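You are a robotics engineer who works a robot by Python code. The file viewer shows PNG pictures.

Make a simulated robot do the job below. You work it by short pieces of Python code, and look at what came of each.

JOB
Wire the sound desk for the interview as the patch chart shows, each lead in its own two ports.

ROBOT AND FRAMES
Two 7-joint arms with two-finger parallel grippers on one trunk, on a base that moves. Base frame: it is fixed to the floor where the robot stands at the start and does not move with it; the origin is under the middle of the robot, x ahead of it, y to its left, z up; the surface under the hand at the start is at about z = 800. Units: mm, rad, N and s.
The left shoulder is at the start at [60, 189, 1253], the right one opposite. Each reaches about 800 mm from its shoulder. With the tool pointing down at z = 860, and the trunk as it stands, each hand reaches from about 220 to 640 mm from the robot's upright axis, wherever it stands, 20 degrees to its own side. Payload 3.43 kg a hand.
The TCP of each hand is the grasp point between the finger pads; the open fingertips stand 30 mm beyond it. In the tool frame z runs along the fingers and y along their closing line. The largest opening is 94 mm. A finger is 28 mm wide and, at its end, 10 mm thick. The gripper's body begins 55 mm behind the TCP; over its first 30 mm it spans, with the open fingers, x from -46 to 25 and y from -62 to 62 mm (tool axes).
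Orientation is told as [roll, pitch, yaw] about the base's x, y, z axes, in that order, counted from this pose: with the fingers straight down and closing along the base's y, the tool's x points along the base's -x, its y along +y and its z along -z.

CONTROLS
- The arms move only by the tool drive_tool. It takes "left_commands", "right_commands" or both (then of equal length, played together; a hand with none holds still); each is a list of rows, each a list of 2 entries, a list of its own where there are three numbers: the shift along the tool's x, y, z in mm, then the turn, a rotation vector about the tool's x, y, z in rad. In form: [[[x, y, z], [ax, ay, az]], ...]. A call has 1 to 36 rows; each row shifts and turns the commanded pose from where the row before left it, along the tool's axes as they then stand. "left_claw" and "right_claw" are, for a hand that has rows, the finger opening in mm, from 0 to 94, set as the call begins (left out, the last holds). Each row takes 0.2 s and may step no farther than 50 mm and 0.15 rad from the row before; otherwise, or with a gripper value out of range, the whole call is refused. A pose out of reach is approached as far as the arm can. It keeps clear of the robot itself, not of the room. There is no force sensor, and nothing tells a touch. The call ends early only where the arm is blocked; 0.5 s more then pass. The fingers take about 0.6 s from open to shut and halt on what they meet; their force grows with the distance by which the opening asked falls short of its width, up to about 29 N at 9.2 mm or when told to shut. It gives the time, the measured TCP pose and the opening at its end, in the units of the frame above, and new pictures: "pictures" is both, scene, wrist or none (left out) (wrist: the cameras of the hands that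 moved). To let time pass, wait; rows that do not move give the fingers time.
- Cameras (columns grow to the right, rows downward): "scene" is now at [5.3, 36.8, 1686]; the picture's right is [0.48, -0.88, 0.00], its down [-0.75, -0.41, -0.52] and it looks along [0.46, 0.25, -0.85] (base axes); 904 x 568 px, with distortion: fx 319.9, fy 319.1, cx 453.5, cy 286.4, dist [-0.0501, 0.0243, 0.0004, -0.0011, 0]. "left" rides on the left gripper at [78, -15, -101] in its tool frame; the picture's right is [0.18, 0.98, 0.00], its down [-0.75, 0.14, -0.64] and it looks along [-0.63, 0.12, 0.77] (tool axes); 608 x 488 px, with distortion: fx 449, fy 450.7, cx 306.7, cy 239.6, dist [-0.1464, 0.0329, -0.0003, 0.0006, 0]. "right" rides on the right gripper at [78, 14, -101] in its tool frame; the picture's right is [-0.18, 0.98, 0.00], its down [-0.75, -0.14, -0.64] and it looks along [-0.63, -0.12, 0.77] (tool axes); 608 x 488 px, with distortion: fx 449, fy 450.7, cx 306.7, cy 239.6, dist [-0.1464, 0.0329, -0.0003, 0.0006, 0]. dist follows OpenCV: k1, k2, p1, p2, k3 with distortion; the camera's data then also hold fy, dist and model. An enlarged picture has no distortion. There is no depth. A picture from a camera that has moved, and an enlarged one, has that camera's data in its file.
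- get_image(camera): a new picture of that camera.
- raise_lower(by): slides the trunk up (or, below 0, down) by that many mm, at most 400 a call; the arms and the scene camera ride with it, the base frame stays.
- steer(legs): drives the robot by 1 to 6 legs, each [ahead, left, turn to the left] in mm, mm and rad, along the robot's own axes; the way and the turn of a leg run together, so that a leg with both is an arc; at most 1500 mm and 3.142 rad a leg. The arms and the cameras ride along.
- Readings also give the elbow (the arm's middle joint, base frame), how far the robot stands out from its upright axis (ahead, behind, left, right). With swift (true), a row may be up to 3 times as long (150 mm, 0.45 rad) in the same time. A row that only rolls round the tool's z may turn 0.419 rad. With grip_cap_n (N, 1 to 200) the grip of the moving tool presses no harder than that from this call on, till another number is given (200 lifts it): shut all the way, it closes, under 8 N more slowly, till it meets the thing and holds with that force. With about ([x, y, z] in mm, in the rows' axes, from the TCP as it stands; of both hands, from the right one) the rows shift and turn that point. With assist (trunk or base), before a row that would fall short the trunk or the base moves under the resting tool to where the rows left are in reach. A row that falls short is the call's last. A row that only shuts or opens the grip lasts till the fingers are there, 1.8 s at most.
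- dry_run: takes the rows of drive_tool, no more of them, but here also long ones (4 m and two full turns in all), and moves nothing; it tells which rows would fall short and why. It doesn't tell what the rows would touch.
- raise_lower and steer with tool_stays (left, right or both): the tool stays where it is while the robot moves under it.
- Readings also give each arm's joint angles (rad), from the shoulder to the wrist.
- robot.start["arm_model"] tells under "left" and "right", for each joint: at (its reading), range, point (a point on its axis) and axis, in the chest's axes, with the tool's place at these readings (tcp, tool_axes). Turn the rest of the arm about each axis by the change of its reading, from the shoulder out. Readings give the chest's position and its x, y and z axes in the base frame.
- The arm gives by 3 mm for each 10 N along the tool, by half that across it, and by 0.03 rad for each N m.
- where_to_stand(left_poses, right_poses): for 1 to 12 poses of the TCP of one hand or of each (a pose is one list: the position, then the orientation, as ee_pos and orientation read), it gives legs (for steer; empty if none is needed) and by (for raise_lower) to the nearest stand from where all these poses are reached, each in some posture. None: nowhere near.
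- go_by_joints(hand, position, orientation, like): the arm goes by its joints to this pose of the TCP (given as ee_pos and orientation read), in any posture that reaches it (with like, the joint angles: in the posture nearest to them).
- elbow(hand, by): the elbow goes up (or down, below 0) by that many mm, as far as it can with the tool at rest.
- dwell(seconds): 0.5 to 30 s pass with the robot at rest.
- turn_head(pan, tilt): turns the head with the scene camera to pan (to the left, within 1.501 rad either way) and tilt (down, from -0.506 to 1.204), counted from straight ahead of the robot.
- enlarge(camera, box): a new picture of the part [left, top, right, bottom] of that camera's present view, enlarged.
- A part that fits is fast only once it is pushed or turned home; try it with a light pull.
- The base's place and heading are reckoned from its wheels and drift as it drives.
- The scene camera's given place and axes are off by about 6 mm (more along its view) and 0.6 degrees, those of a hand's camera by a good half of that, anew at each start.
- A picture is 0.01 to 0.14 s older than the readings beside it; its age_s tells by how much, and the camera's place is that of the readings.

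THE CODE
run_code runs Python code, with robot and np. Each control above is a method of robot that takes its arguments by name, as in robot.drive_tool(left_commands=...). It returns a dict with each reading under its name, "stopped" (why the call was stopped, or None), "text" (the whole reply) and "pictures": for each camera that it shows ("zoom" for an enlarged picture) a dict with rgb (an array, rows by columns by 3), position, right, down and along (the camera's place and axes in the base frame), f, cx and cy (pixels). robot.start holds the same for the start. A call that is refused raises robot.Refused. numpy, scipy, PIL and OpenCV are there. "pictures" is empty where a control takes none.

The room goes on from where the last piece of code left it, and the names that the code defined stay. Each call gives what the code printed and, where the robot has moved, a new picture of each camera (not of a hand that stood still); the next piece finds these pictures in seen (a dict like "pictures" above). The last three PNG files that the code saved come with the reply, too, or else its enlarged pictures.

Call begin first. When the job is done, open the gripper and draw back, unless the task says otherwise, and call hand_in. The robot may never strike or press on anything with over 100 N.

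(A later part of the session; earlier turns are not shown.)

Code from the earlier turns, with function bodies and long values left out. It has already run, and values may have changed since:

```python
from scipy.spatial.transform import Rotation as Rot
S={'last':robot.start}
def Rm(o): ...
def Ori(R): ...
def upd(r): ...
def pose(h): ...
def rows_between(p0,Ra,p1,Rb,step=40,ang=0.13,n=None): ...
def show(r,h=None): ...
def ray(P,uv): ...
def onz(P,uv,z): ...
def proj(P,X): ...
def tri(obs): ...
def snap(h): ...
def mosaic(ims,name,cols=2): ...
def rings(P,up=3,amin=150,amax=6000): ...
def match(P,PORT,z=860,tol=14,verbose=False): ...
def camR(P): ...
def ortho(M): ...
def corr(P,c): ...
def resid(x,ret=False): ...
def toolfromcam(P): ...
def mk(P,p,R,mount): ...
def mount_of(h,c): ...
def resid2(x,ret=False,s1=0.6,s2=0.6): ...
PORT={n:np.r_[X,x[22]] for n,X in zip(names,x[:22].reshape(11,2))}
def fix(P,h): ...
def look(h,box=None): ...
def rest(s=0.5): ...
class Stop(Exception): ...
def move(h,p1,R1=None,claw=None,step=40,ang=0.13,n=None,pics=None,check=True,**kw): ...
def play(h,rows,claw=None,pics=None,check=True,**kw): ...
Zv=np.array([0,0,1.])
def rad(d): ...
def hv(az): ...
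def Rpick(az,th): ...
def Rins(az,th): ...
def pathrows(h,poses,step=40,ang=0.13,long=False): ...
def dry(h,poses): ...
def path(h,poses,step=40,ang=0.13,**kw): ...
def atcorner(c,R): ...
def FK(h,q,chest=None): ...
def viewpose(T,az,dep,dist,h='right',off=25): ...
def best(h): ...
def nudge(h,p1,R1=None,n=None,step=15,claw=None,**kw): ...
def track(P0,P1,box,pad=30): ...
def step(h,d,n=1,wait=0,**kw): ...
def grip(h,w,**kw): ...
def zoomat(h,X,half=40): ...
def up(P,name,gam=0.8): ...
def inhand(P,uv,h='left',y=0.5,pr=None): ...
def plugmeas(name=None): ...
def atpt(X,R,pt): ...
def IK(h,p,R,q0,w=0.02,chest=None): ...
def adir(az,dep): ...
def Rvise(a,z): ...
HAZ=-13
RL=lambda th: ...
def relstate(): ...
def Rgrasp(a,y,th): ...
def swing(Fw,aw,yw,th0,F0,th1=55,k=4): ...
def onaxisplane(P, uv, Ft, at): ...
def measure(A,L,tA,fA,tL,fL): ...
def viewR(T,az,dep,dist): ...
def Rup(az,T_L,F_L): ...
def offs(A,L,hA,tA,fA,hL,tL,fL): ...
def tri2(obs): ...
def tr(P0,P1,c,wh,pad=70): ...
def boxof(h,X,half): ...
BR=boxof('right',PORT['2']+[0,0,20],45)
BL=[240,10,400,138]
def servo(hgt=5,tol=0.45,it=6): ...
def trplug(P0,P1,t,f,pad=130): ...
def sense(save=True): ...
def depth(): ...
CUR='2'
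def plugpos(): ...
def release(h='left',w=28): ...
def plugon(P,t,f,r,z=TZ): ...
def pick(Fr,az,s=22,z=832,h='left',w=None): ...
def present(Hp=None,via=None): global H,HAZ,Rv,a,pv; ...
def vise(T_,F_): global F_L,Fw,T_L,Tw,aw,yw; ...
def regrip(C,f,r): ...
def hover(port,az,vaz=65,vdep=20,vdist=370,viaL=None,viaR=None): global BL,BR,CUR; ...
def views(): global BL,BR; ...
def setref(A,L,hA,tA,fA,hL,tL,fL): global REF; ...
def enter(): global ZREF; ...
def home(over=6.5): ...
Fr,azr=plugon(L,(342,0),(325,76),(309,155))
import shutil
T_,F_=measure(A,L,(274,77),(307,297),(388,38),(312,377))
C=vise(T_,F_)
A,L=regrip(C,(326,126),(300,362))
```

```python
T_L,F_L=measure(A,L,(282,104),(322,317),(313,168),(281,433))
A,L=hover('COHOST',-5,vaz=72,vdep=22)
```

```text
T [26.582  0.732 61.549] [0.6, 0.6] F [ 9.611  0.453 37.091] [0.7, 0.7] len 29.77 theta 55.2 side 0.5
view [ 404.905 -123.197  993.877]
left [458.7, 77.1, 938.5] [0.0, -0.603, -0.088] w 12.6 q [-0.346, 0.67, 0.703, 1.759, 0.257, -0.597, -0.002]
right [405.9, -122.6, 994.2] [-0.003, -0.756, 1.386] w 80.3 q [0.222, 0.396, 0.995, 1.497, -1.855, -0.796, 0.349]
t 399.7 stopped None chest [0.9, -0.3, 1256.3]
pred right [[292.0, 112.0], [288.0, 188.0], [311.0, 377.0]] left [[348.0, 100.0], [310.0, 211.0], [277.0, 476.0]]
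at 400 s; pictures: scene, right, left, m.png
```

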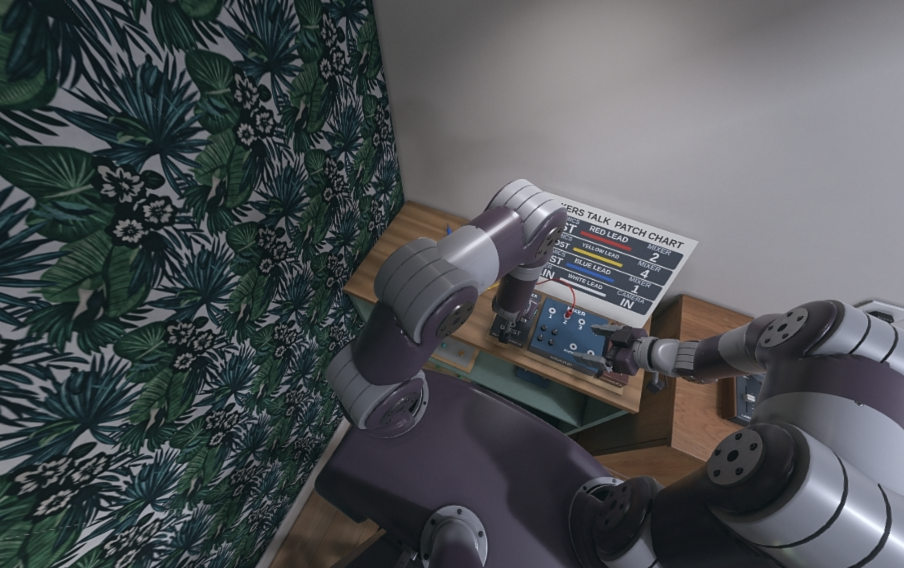

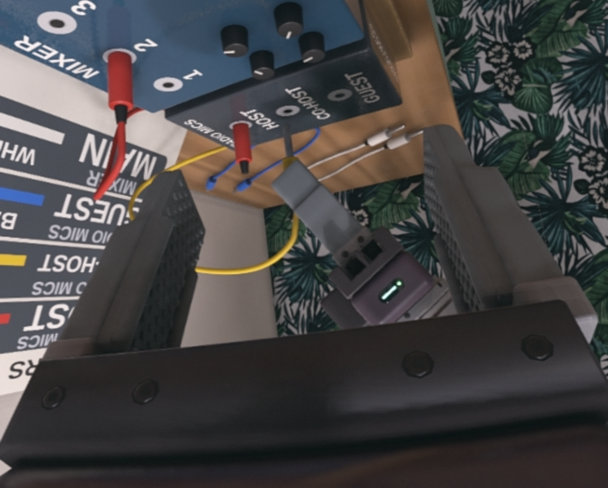

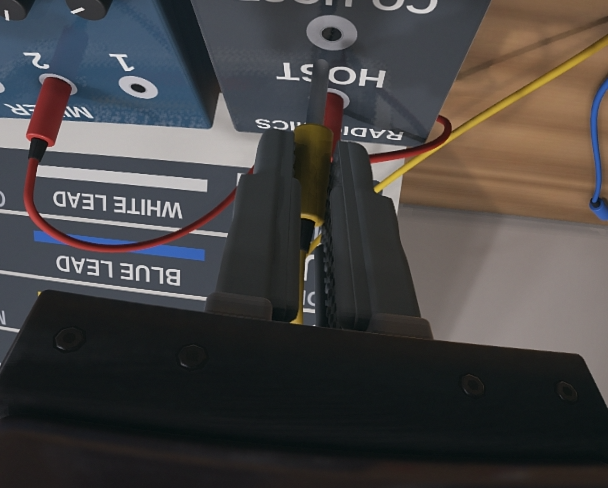

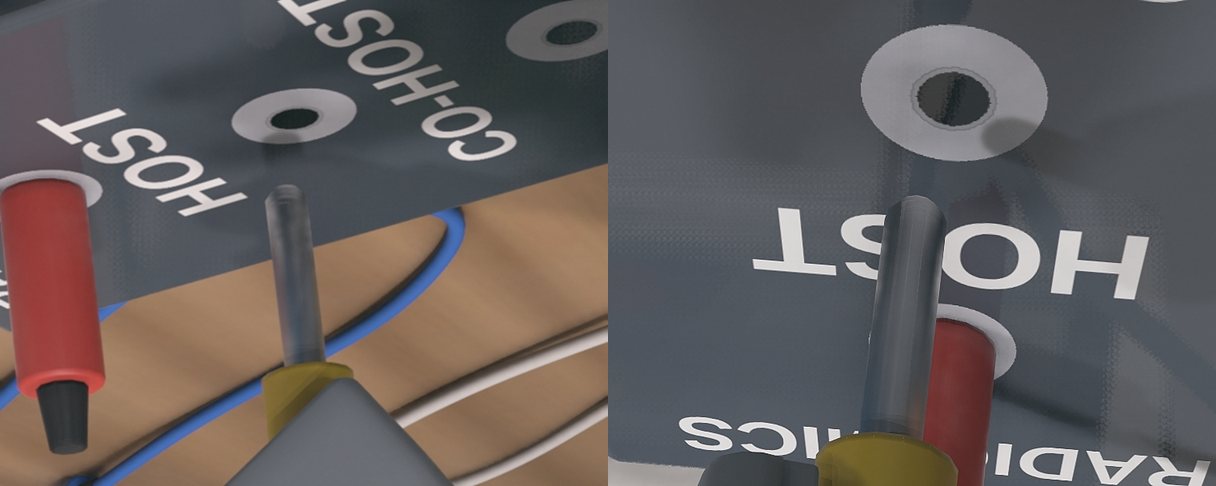

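```python
setref(A,L,(295,118),(286,189),(307,377),(346,98),(309,204),(279,469))
enter()
```

```text
hole [469.523  78.263 861.223] 0.4 tip-hole [ 1.998 -2.425 11.662] 0.5 lean deg [-0.938 -0.179] 0.43 len 29.5
tip-hole [ 2.   -2.43 11.66] q [1. 1. 1.] 0.4 0.5
tip-hole [ 0.17 -0.7   5.36] q [0.99 0.99 0.93] 0.3 0.26
tip-hole [-0.81  0.03  5.43] q [0.98 0.99 0.91] 0.07 0.12
tip-hole [-0.1  -0.57  5.54] q [0.98 0.99 0.92] 0.25 0.29
tip-hole [-0.05 -0.52  5.5 ] q [0.99 0.99 0.92] 0.23 0.27
to go [-0.939  1.451 24.628]
at 406 s; pictures: scene, left, m.png, n.png
```

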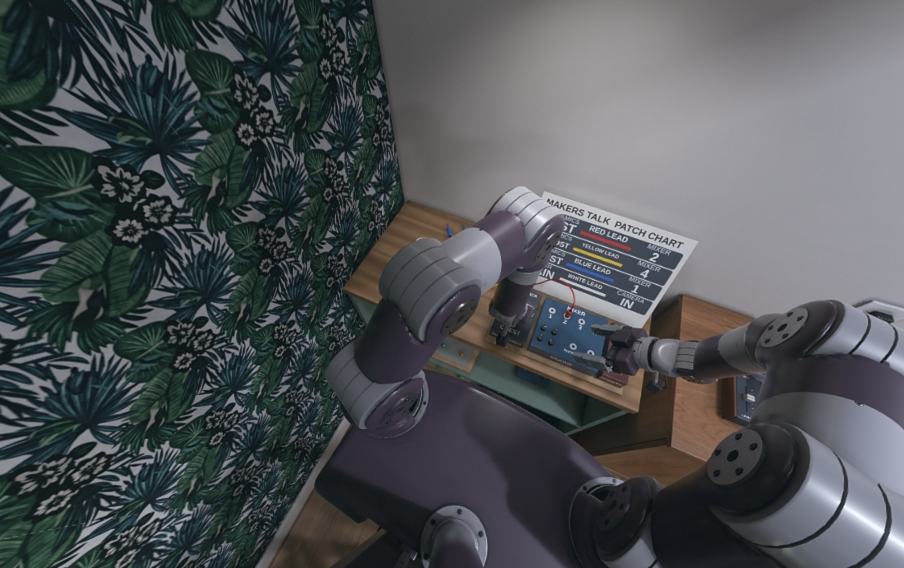

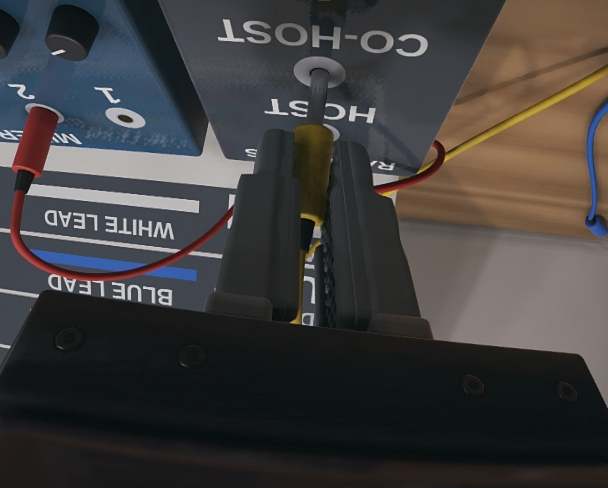

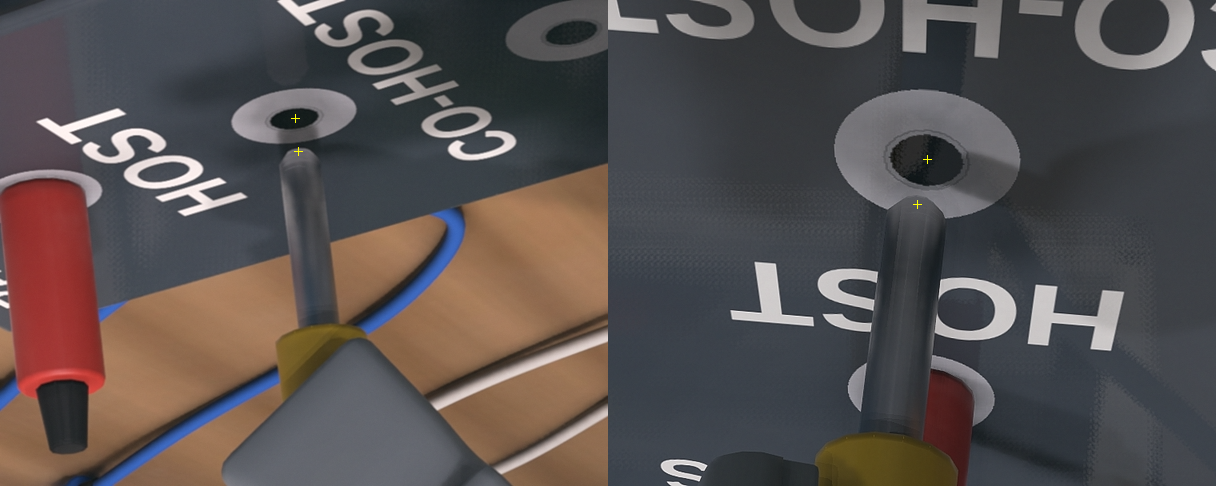

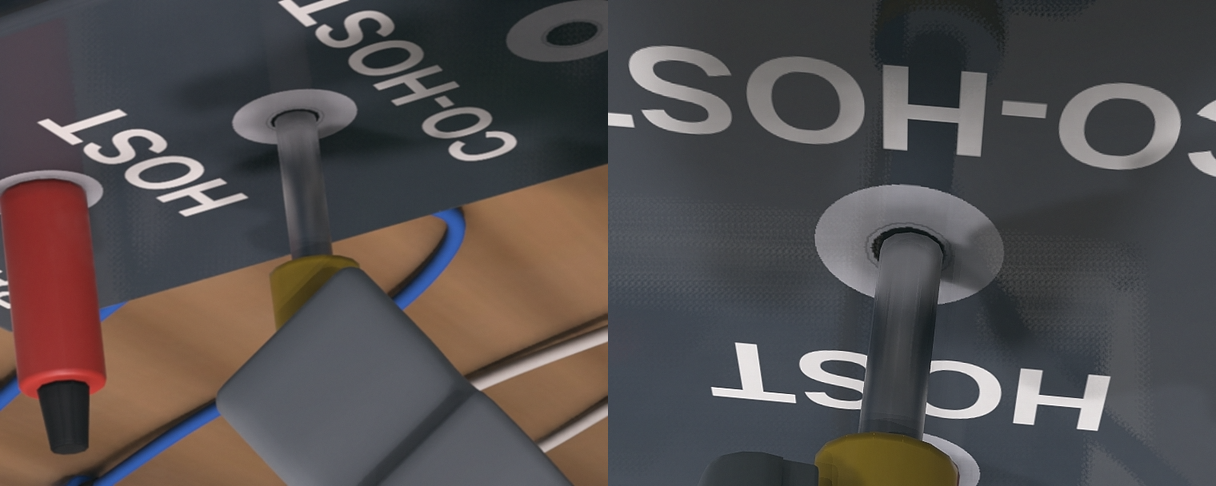

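```python
def home(over=8.5):
    cmd=24.0; ims=[]
    for dz in (6,6,4,4,3,3,2.5,2,2):
        dz=min(dz,cmd+over)
        if dz<=0: break
        step('left',(0,0,-dz),n=2,wait=0.5); cmd-=dz; e=best('left')[0]-ZREF; print('cmd',cmd,'meas',e.round(1))
        if cmd<0: ims.append(look('right',BR))
        if e[2]-cmd>10.5: mosaic([look('right',BR),look('left',BL)],'n.png'); raise Stop('lag')
    for dz in (5,4.5):
        step('left',(0,0,dz),n=2,wait=0.5); cmd+=dz; e=best('left')[0]-ZREF; print('cmd',cmd,'meas',e.round(1))
    ims.append(look('right',BR)); mosaic([(255*(i['rgb'][30:330,150:450]/255.)**0.7).astype(np.uint8) for i in ims],'n.png',5)
home()
```

```text
cmd 18.0 meas [-0.5  1.1 18.9]
cmd 12.0 meas [-0.2  0.9 13.1]
cmd 8.0 meas [-0.6  0.8 11. ]
cmd 4.0 meas [-0.1  0.4  7.2]
cmd 1.0 meas [-0.7  0.2  4. ]
cmd -2.0 meas [-0.7  0.7  1.2]
cmd -4.5 meas [-1.4  1.   0.4]
cmd -6.5 meas [-0.8  0.1 -0.2]
cmd -8.5 meas [-0.9  0.1 -0.2]
cmd -3.5 meas [-0.7  1.   0.2]
cmd 1.0 meas [-0.4  1.2  0.4]
at 419 s; pictures: scene, left, n.png
```

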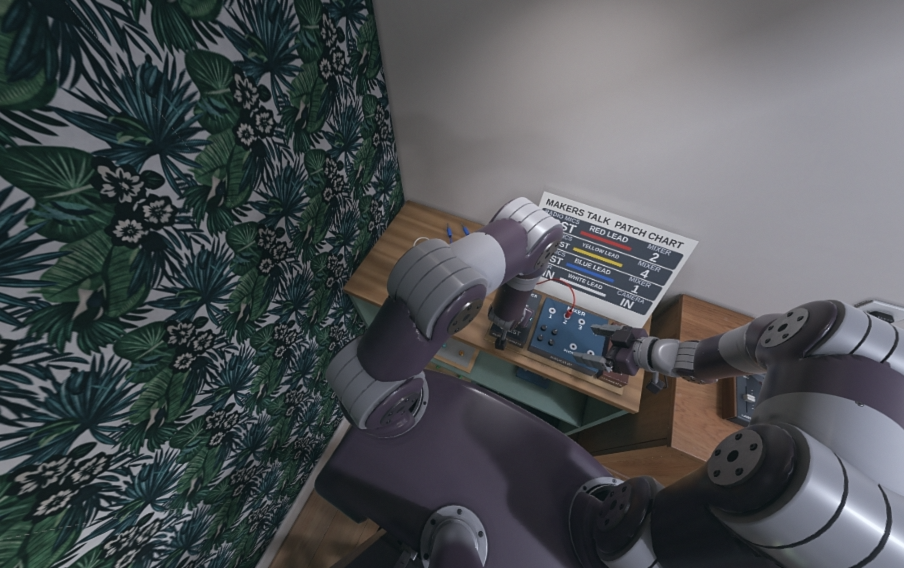

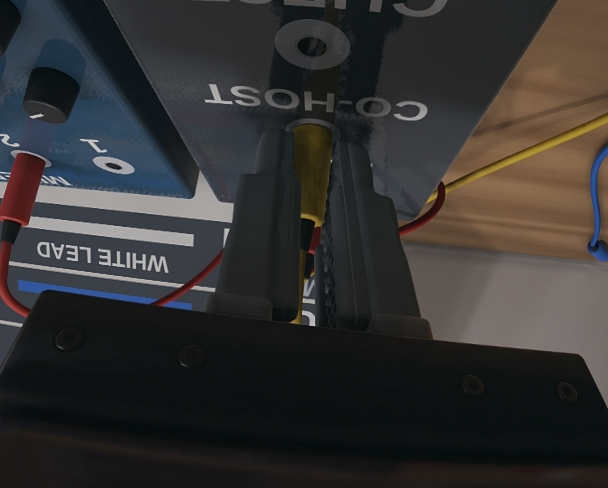

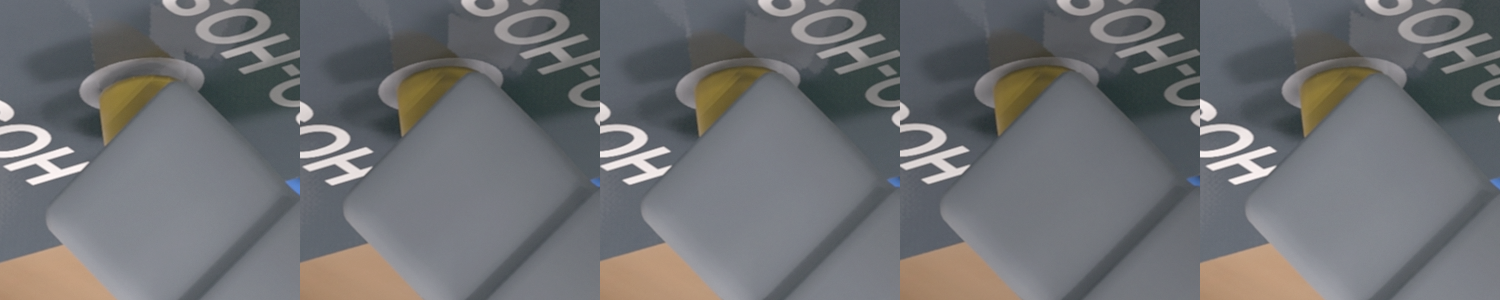

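```python
release(); rest(); a0=look('right',BR); a1=look('right'); mosaic([a0,a1],'n.png')
path('left',[((410,160,1010),Rins(-4.7,55)),((410,160,1010),Rpick(175.3,0)),((420,215,940),Rpick(185,0))],claw=60); rest(); show(S['last'],'left')
L=look('left'); z=look('scene',[420,200,660,390]); up(z,'a.png')
```

```text
left width 27.5 None
left [419.5, 218.9, 941.8] [-0.001, 0.005, 0.081] w 59.5 q [0.086, 0.719, 0.473, 1.723, 0.012, 0.23, -0.017]
t 426.3 stopped None chest [2.3, -0.0, 1256.1]
at 426 s; pictures: scene, left, n.png, a.png
```

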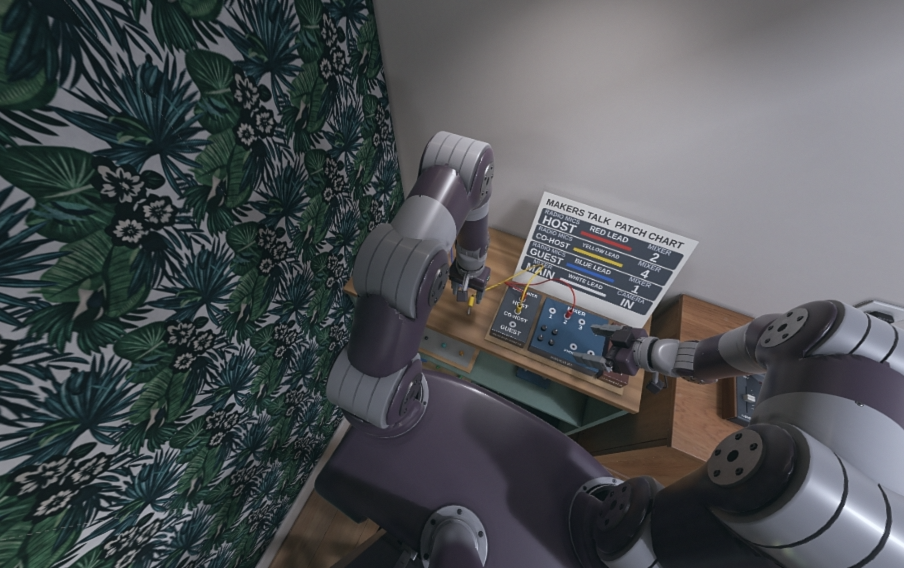

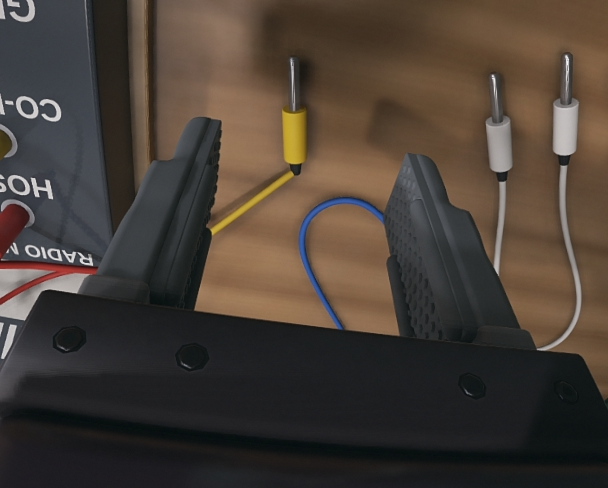

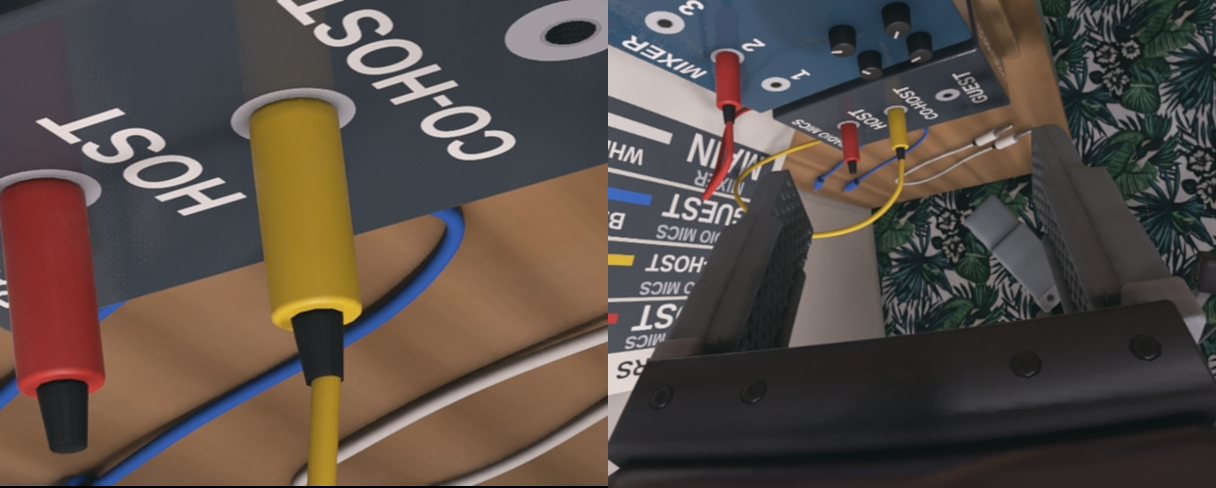

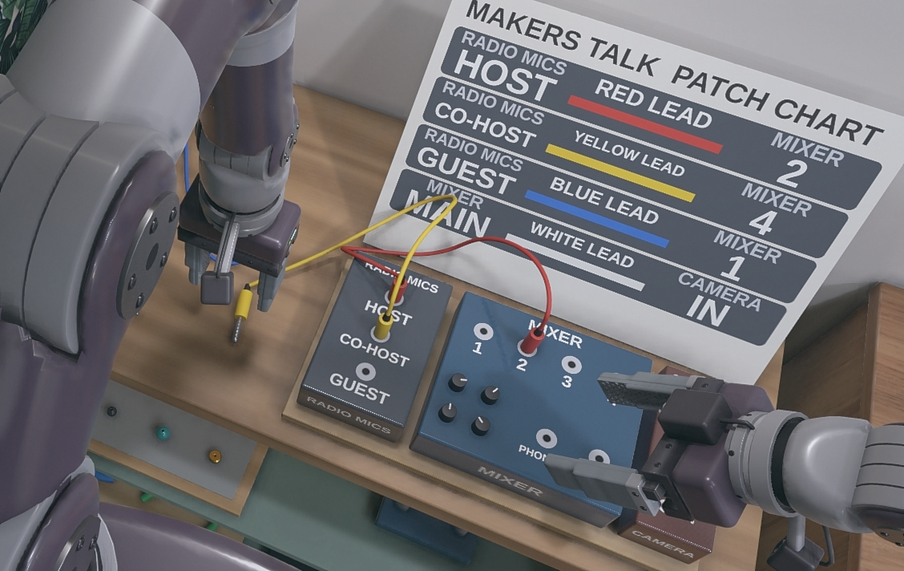

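```python
Fr,azr=plugon(L,(294,57),(294,109),(294,160))
z=look('scene',[490,255,560,305]); up(z,'a.png')
path('left',[((480,215,980),Rpick(160,0))]); rest(); L2=look('left')
```

```text
T [416.915 211.204 805.   ] F [444.272 218.456 808.   ] R [474.785 226.473 810.   ] az 194.8 len 28.5 31.6
at 428 s; pictures: scene, left, a.png
```

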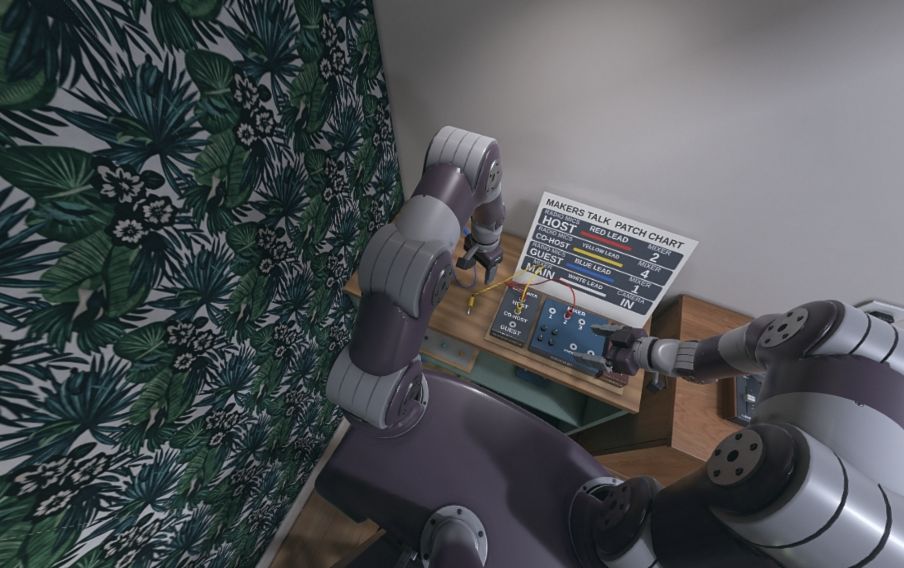

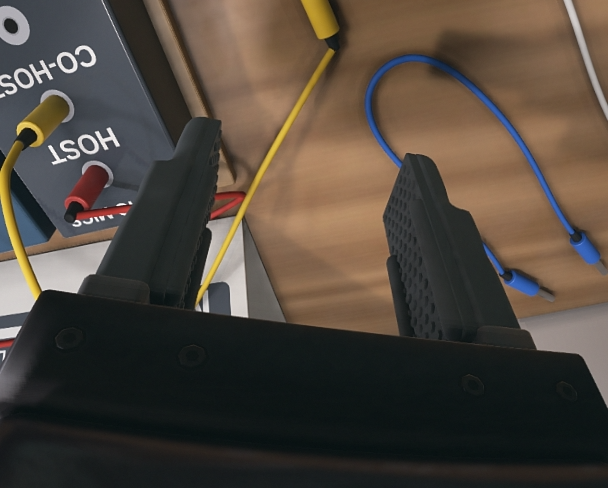

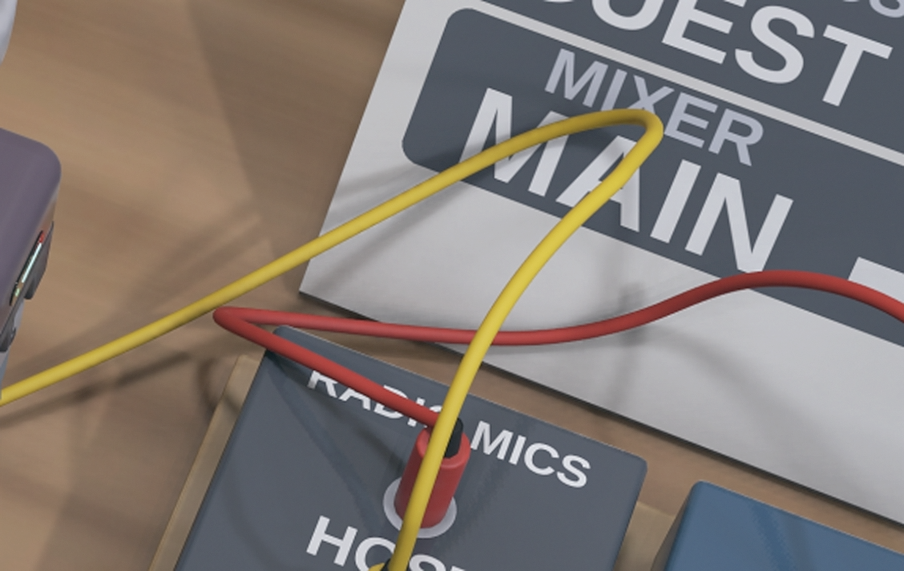

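```python
def pick(Fr,az,s=22,z=831.3,h='left',w=None,th=0):
    Rg=Rpick(az,th); pg=Fr-hv(az)*s; pg[2]=z
    nudge(h,pg+[0,0,14],Rg,claw=w); rest()
    p,R=best(h); e=pg-p; e[:2]*=0.6; step(h,e,n=3,wait=0.5); p,R=best(h); print('at',p,'err',R.T@(p-pg))
    if p[2]-pg[2]>1.0: step(h,[0,0,(pg[2]-p[2])*0.8],wait=0.5); print(best(h)[0])
    a=look(h); grip(h,0); rest(1.0); b=look(h)
    step(h,(0,0,30),n=8,wait=0.5); c=look(h); mosaic([i['rgb'][:300,130:480] for i in (a,b,c)],'k.png',3); print('width',S['last'][h+'_width'])
    if S['last'][h+'_width']<11: raise Stop('no plug')
Rg=Rpick(azr,0); pg=Fr-hv(azr)*18; pg[2]=868
path('left',[(pg+[0,0,40],Rg),(pg,Rg)],claw=26,step=20); rest(); L=look('left')
```

```text
at 430 s; pictures: scene, left
```

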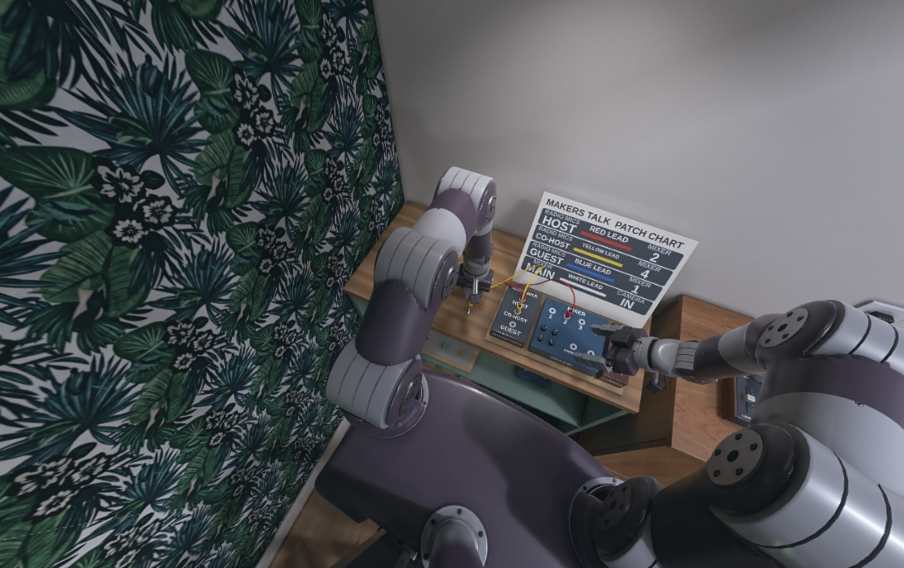

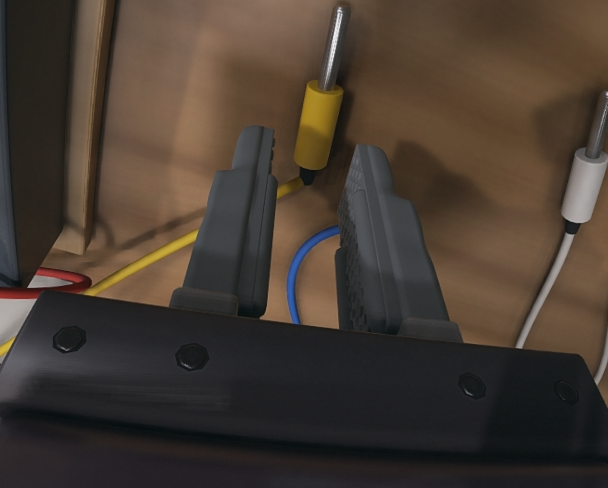

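```python
Fr,azr=plugon(L,(343,5),(326,87),(310,163))
pick(Fr,azr,s=21)
A,L=present(Hp=(420,135,1035),via=[((455,225,1000),Rpick(185,0))])
```

```text
T [415.608 211.324 805.   ] F [443.306 218.914 808.   ] R [473.867 227.276 810.   ] az 195.3 len 28.9 31.7
at [462.216 224.58  830.612] err [1.267 0.465 0.689]
left width 12.4 None
width 12.4
left [411.5, 136.9, 1066.6] [0.001, -1.017, -0.148] w 12.4 q [-0.154, 0.234, 0.946, 2.154, 0.009, -1.211, 0.0]
right [392.2, 16.0, 1018.7] [1.557, -1.05, -0.143] w 44.3 q [-0.009, 0.883, 0.941, 1.328, -1.407, -1.566, 0.511]
t 448.7 stopped None chest [1.9, 1.1, 1262.8]
at 449 s; pictures: scene, right, left, k.png, m.png
```

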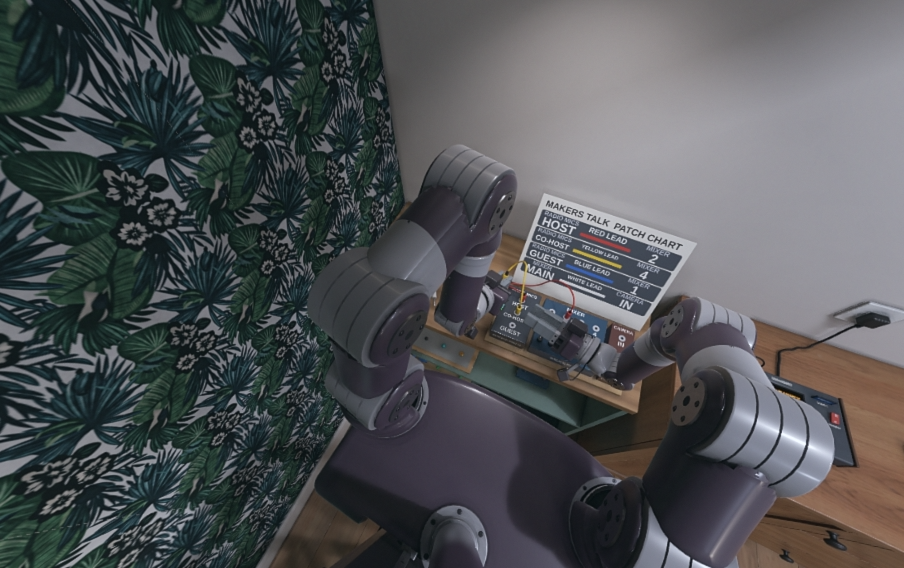

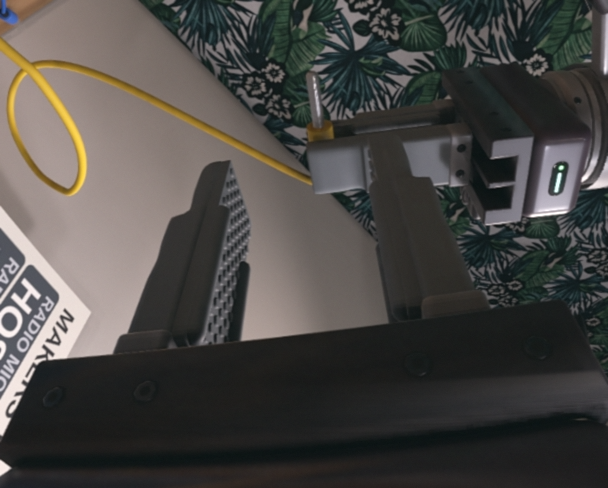

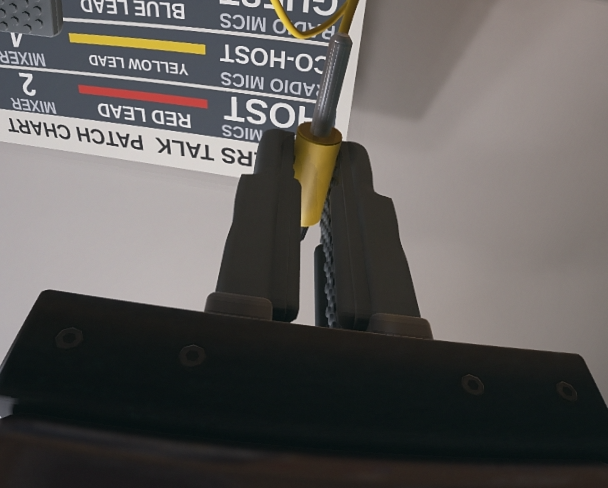

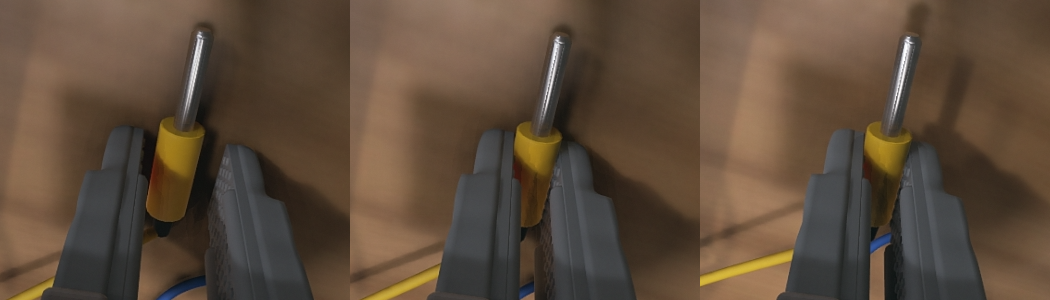

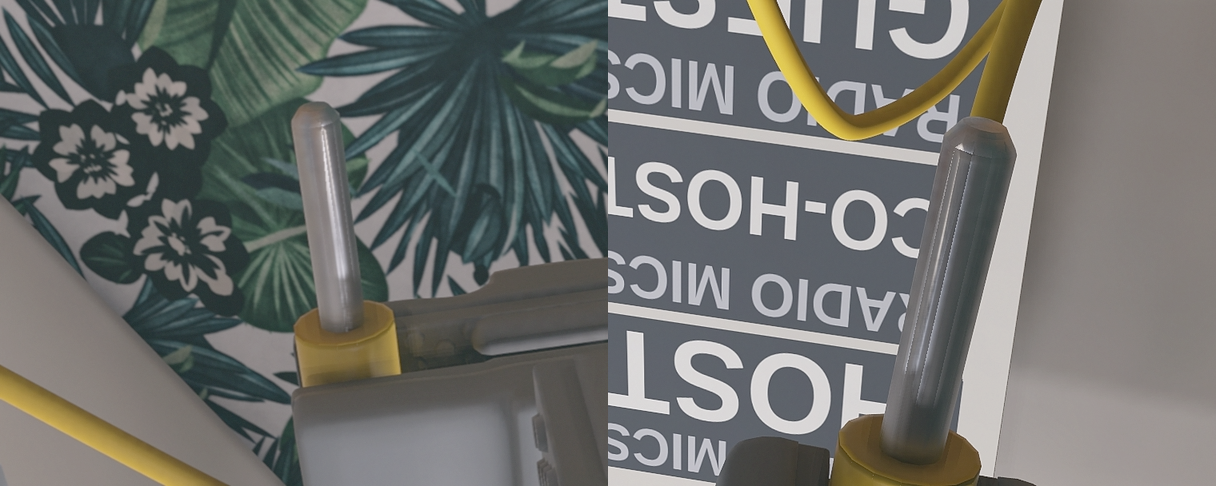

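```python
T_,F_=measure(A,L,(315,105),(343,324),(373,125),(302,450))
C=vise(T_,F_); up(C,'m.png')
```

```text
T [48.418  0.165 20.374] [0.2, 0.2] F [18.387  0.373 21.028] [0.5, 0.5] len 30.04 theta -1.2 side -0.4
pin in right hand [-1.024  0.037  0.855]
right width 5.1 None
left width 28.4 None
front in left [11.441  0.627 41.542]
at 460 s; pictures: scene, right, left, m.png
```

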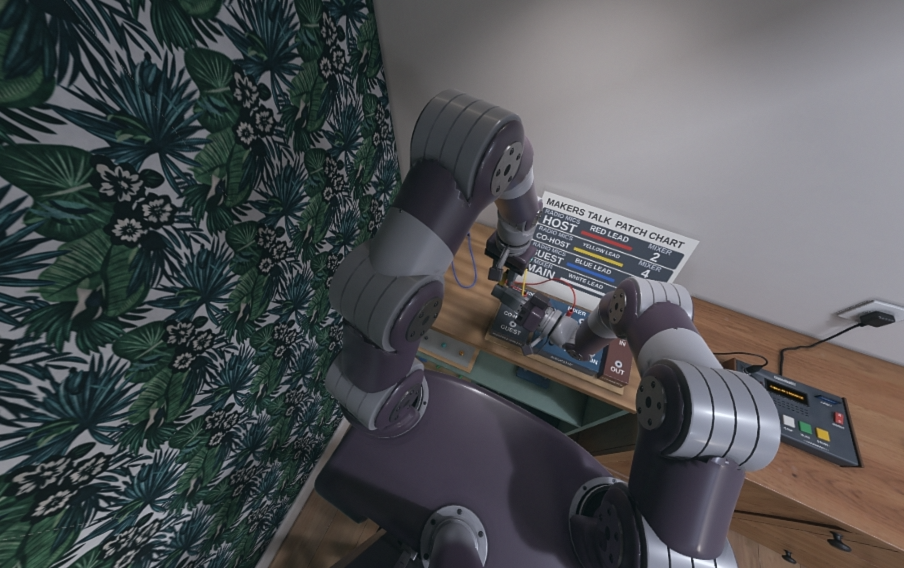

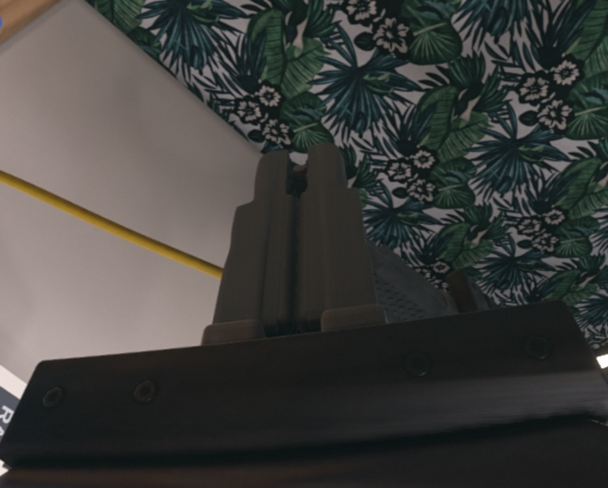

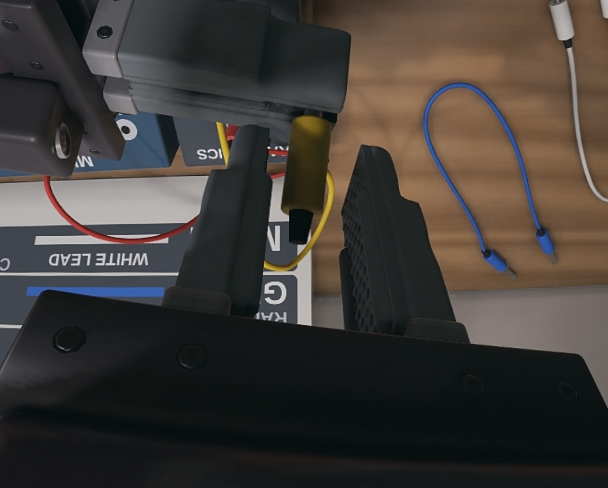

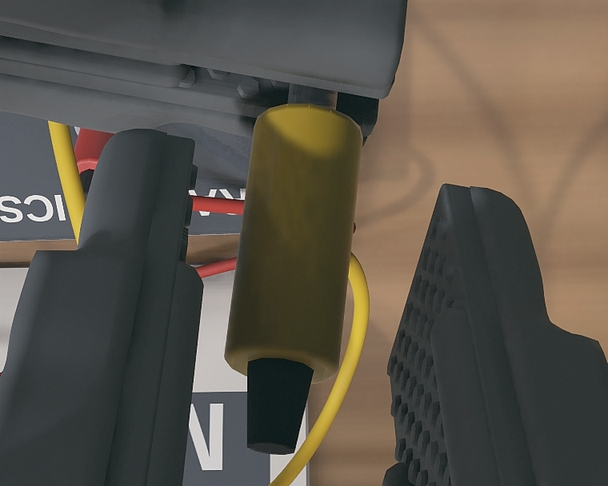

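```python
A,L=regrip(C,(308,124),(281,362))
```

```text
[[11.796 -0.412 42.044]
 [-6.828 -0.223 15.648]]
left width 12.7 None
right width 50.4 None
at 466 s; pictures: scene, right, left, m.png
```

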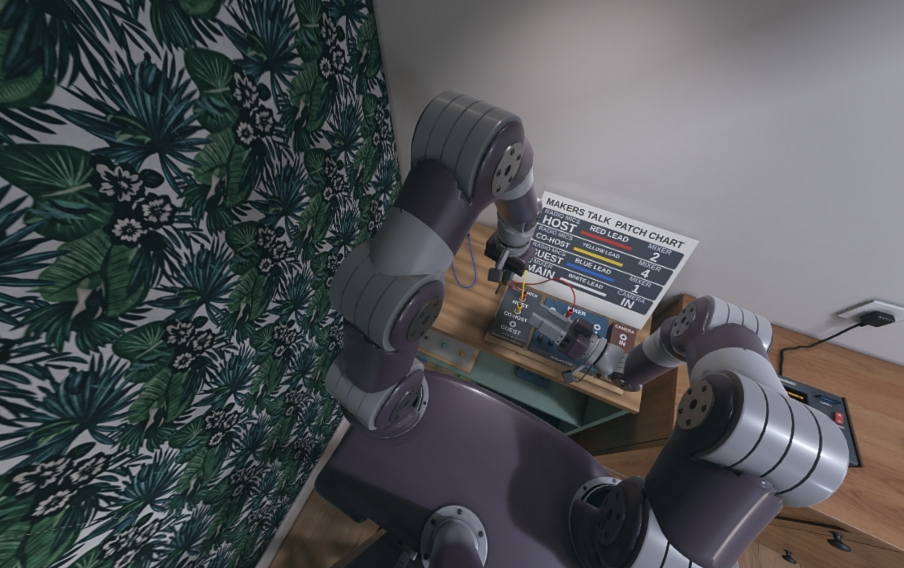

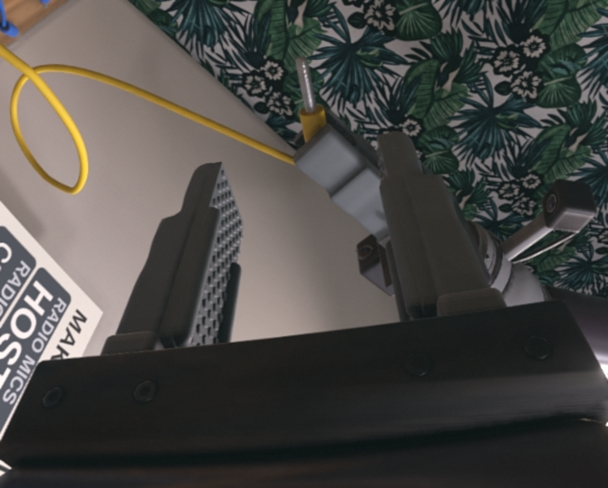

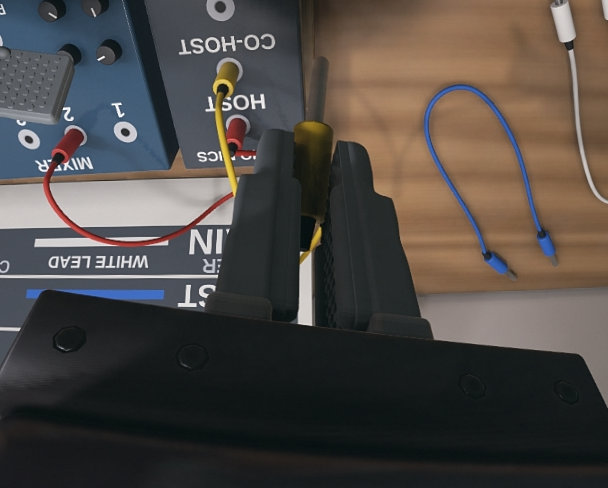

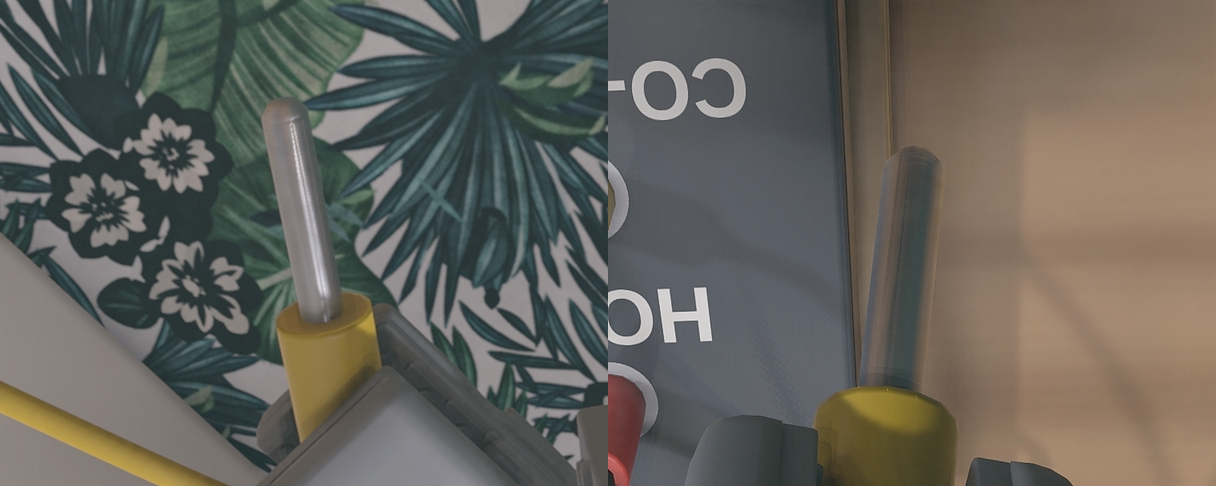

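```python
T_L,F_L=measure(A,L,(284,102),(324,314),(308,155),(279,423))
def hover(port,az,vaz=65,vdep=20,vdist=370,viaL=None,viaR=None,hi=60):
    global CUR,BR,BL
    CUR=port; X=PORT[port]
    vp=viewpose(X+[0,0,15],vaz,vdep,vdist); print('view',vp[0])
    pr,Rr=best('right')
    sR=(viaR if viaR is not None else [(pr-[20,100,-20],Rr)])+[vp]
    path('right',sR,claw=80,step=30,ang=0.1)
    Ri=Rup(az,T_L,F_L); pL,RLc=best('left'); Tw=pL+RLc@T_L
    seq=[atpt(Tw+[10,0,0],Rup(HAZ,T_L,F_L),T_L)]+[atpt(v,Rup(va,T_L,F_L),T_L) for v,va in (viaL or [])]+[atpt(X+[0,0,hi],Ri,T_L)]
    path('left',seq,step=15,ang=0.06); rest(1); show(S['last'])
def down():
    X=PORT[CUR]; p,R=best('left'); a=R@(T_L-F_L); a/=np.linalg.norm(a); dR=Rot.from_rotvec(np.cross(a,-Zv)).as_matrix()
    nudge('left',*atpt(X+[0,0,12],dR@R,T_L),step=12); rest(); return views()
hover('4',-18,vaz=70,viaL=[((460,165,1130),-4),((550,60,1160),-14),((565,-70,1110),-25),((555,-135,1000),-25)],hi=50)
z=look('scene',[470,220,660,370]); up(z,'a.png')
```

```text
T [27.747 -0.11  61.23 ] [0.6, 0.6] F [10.538  0.089 36.984] [0.8, 0.8] len 29.73 theta 54.6 side -0.4
view [ 461.268 -344.66   986.372]
Traceback (most recent call last):
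  File "code85", line 16, in <module>
    hover('4',-18,vaz=70,viaL=[((460,165,1130),-4),((550,60,1160),-14),((565,-70,1110),-25),((555,-135,1000),-25)],hi=50)
    ~~~~~^^^^^^^^^^^^^^^^^^^^^^^^^^^^^^^^^^^^^^^^^^^^^^^^^^^^^^^^^^^^^^^^^^^^^^^^^^^^^^^^^^^^^^^^^^^^^^^^^^^^^^^^^^^^^^^^
  File "code85", line 12, in hover
    path('left',seq,step=15,ang=0.06); rest(1); show(S['last'])
    ~~~~^^^^^^^^^^^^^^^^^^^^^^^^^^^^^
  File "code13", line 21, in path
    if 'every row is in reach' not in t: raise Stop('DRY: '+t)
                                         ^^^^^^^^^^^^^^^^^^^^^
Stop: DRY: left hand would fall short: row 3, 4, 5 (row 3: the arm can't take that pose from this posture; short by 138.0 mm and 0.175 rad; another posture of the arm reaches the last pose; with assist the robot looks for a place from which the rows are in reach)
at 470 s; pictures: scene, right
```

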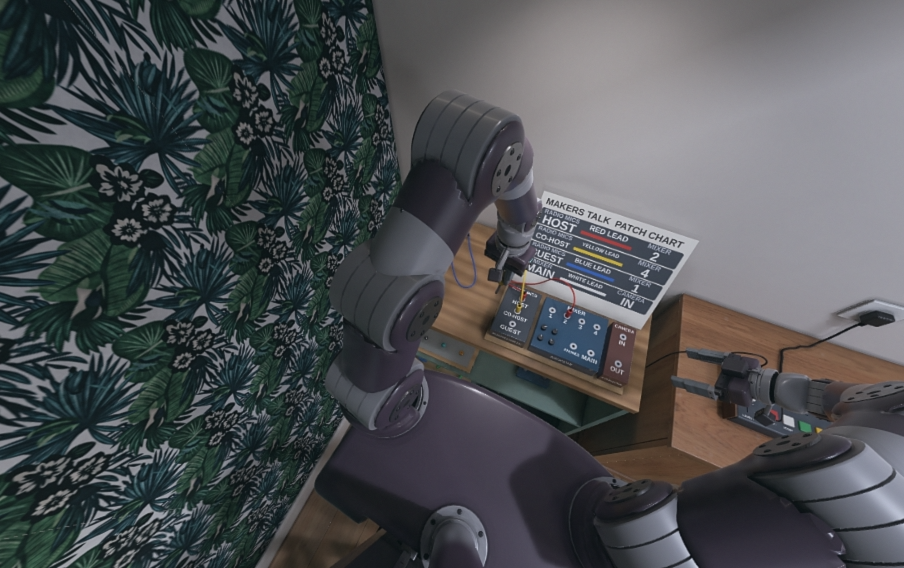

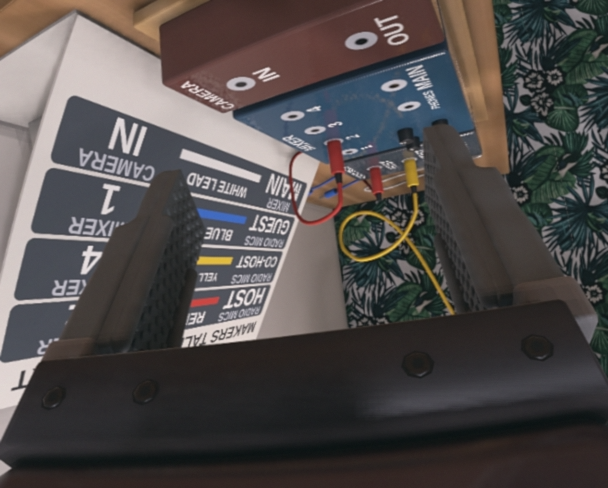

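```python
X=PORT['4']; q0=np.array(S['last']['left_joint angles']); print(q0)
for az in (-35,-20,-5,10):
    Ri=Rup(az,T_L,F_L); print(az,IK('left',X+[0,0,0]-Ri@T_L,Ri,np.array([-0.7,1.1,0,1.7,0.5,-0.4,-0.2]))[0].round(2))
def tp(v,az,tilt): return atpt(v,Rins(az,90-tilt),T_L)
opts={'A':[tp((450,165,1110),-4,10),tp((540,60,1140),-15,15),tp((555,-70,1090),-28,15),tp((545,-135,980),-34,15),tp((540,-140,960),-34.5,40),tp(X+[0,0,50],-10,35.4),tp(X+[0,0,-30],-10,35.4)],
'B':[tp((450,165,1110),-4,10),tp((540,60,1140),-15,15),tp((555,-70,1090),-28,15),tp((545,-135,1000),0,25),tp(X+[0,0,50],0,35.4),tp(X+[0,0,-30],0,35.4)]}
for k,v in opts.items(): print(k,dry('left',v))
```

```text
[-0.148  0.391  0.337  1.869 -0.003  0.504  0.005]
-35 [-0.6   1.24 -0.03  1.55 -0.03 -0.23  0.02]
-20 [-0.68  1.27 -0.07  1.54  0.79 -0.27 -0.5 ]
-5 [-0.74  1.32 -0.13  1.48  1.44 -0.36 -0.87]
10 [-0.79  1.38 -0.14  1.34  1.89 -0.52 -1.06]
A every row is in reach
B every row is in reach
at 470 s; pictures: scene
```

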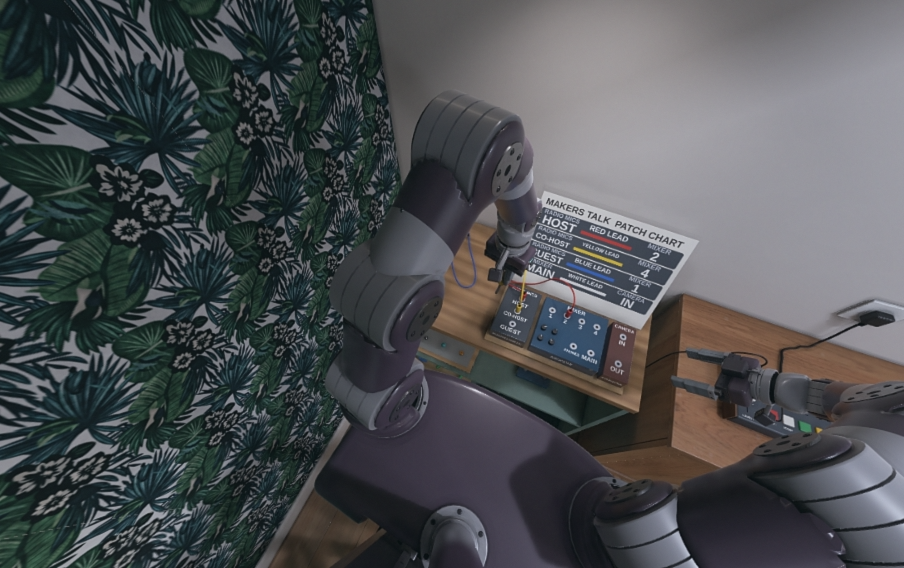

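```python
path('left',opts['B'][:3],step=14,ang=0.06); rest(1); show(S['last'],'left')
a0=look('right')
path('left',opts['B'][3:5],step=12,ang=0.05); rest(1); show(S['last'],'left')
mosaic([a0,look('right')],'n.png')
```

```text
left [565.2, -76.2, 1156.5] [0.001, -0.261, -0.493] w 12.7 q [-0.482, 0.787, 0.075, 1.162, 0.002, 0.853, -0.01]
t 477.5 stopped None chest [3.6, -2.0, 1255.3]
left [522.7, -138.5, 976.1] [-0.009, -0.621, 0.01] w 12.7 q [-0.761, 0.855, 0.621, 1.023, -1.216, 0.44, 1.85]
t 483.3 stopped None chest [3.3, -2.4, 1255.3]
at 483 s; pictures: scene, left, n.png
```

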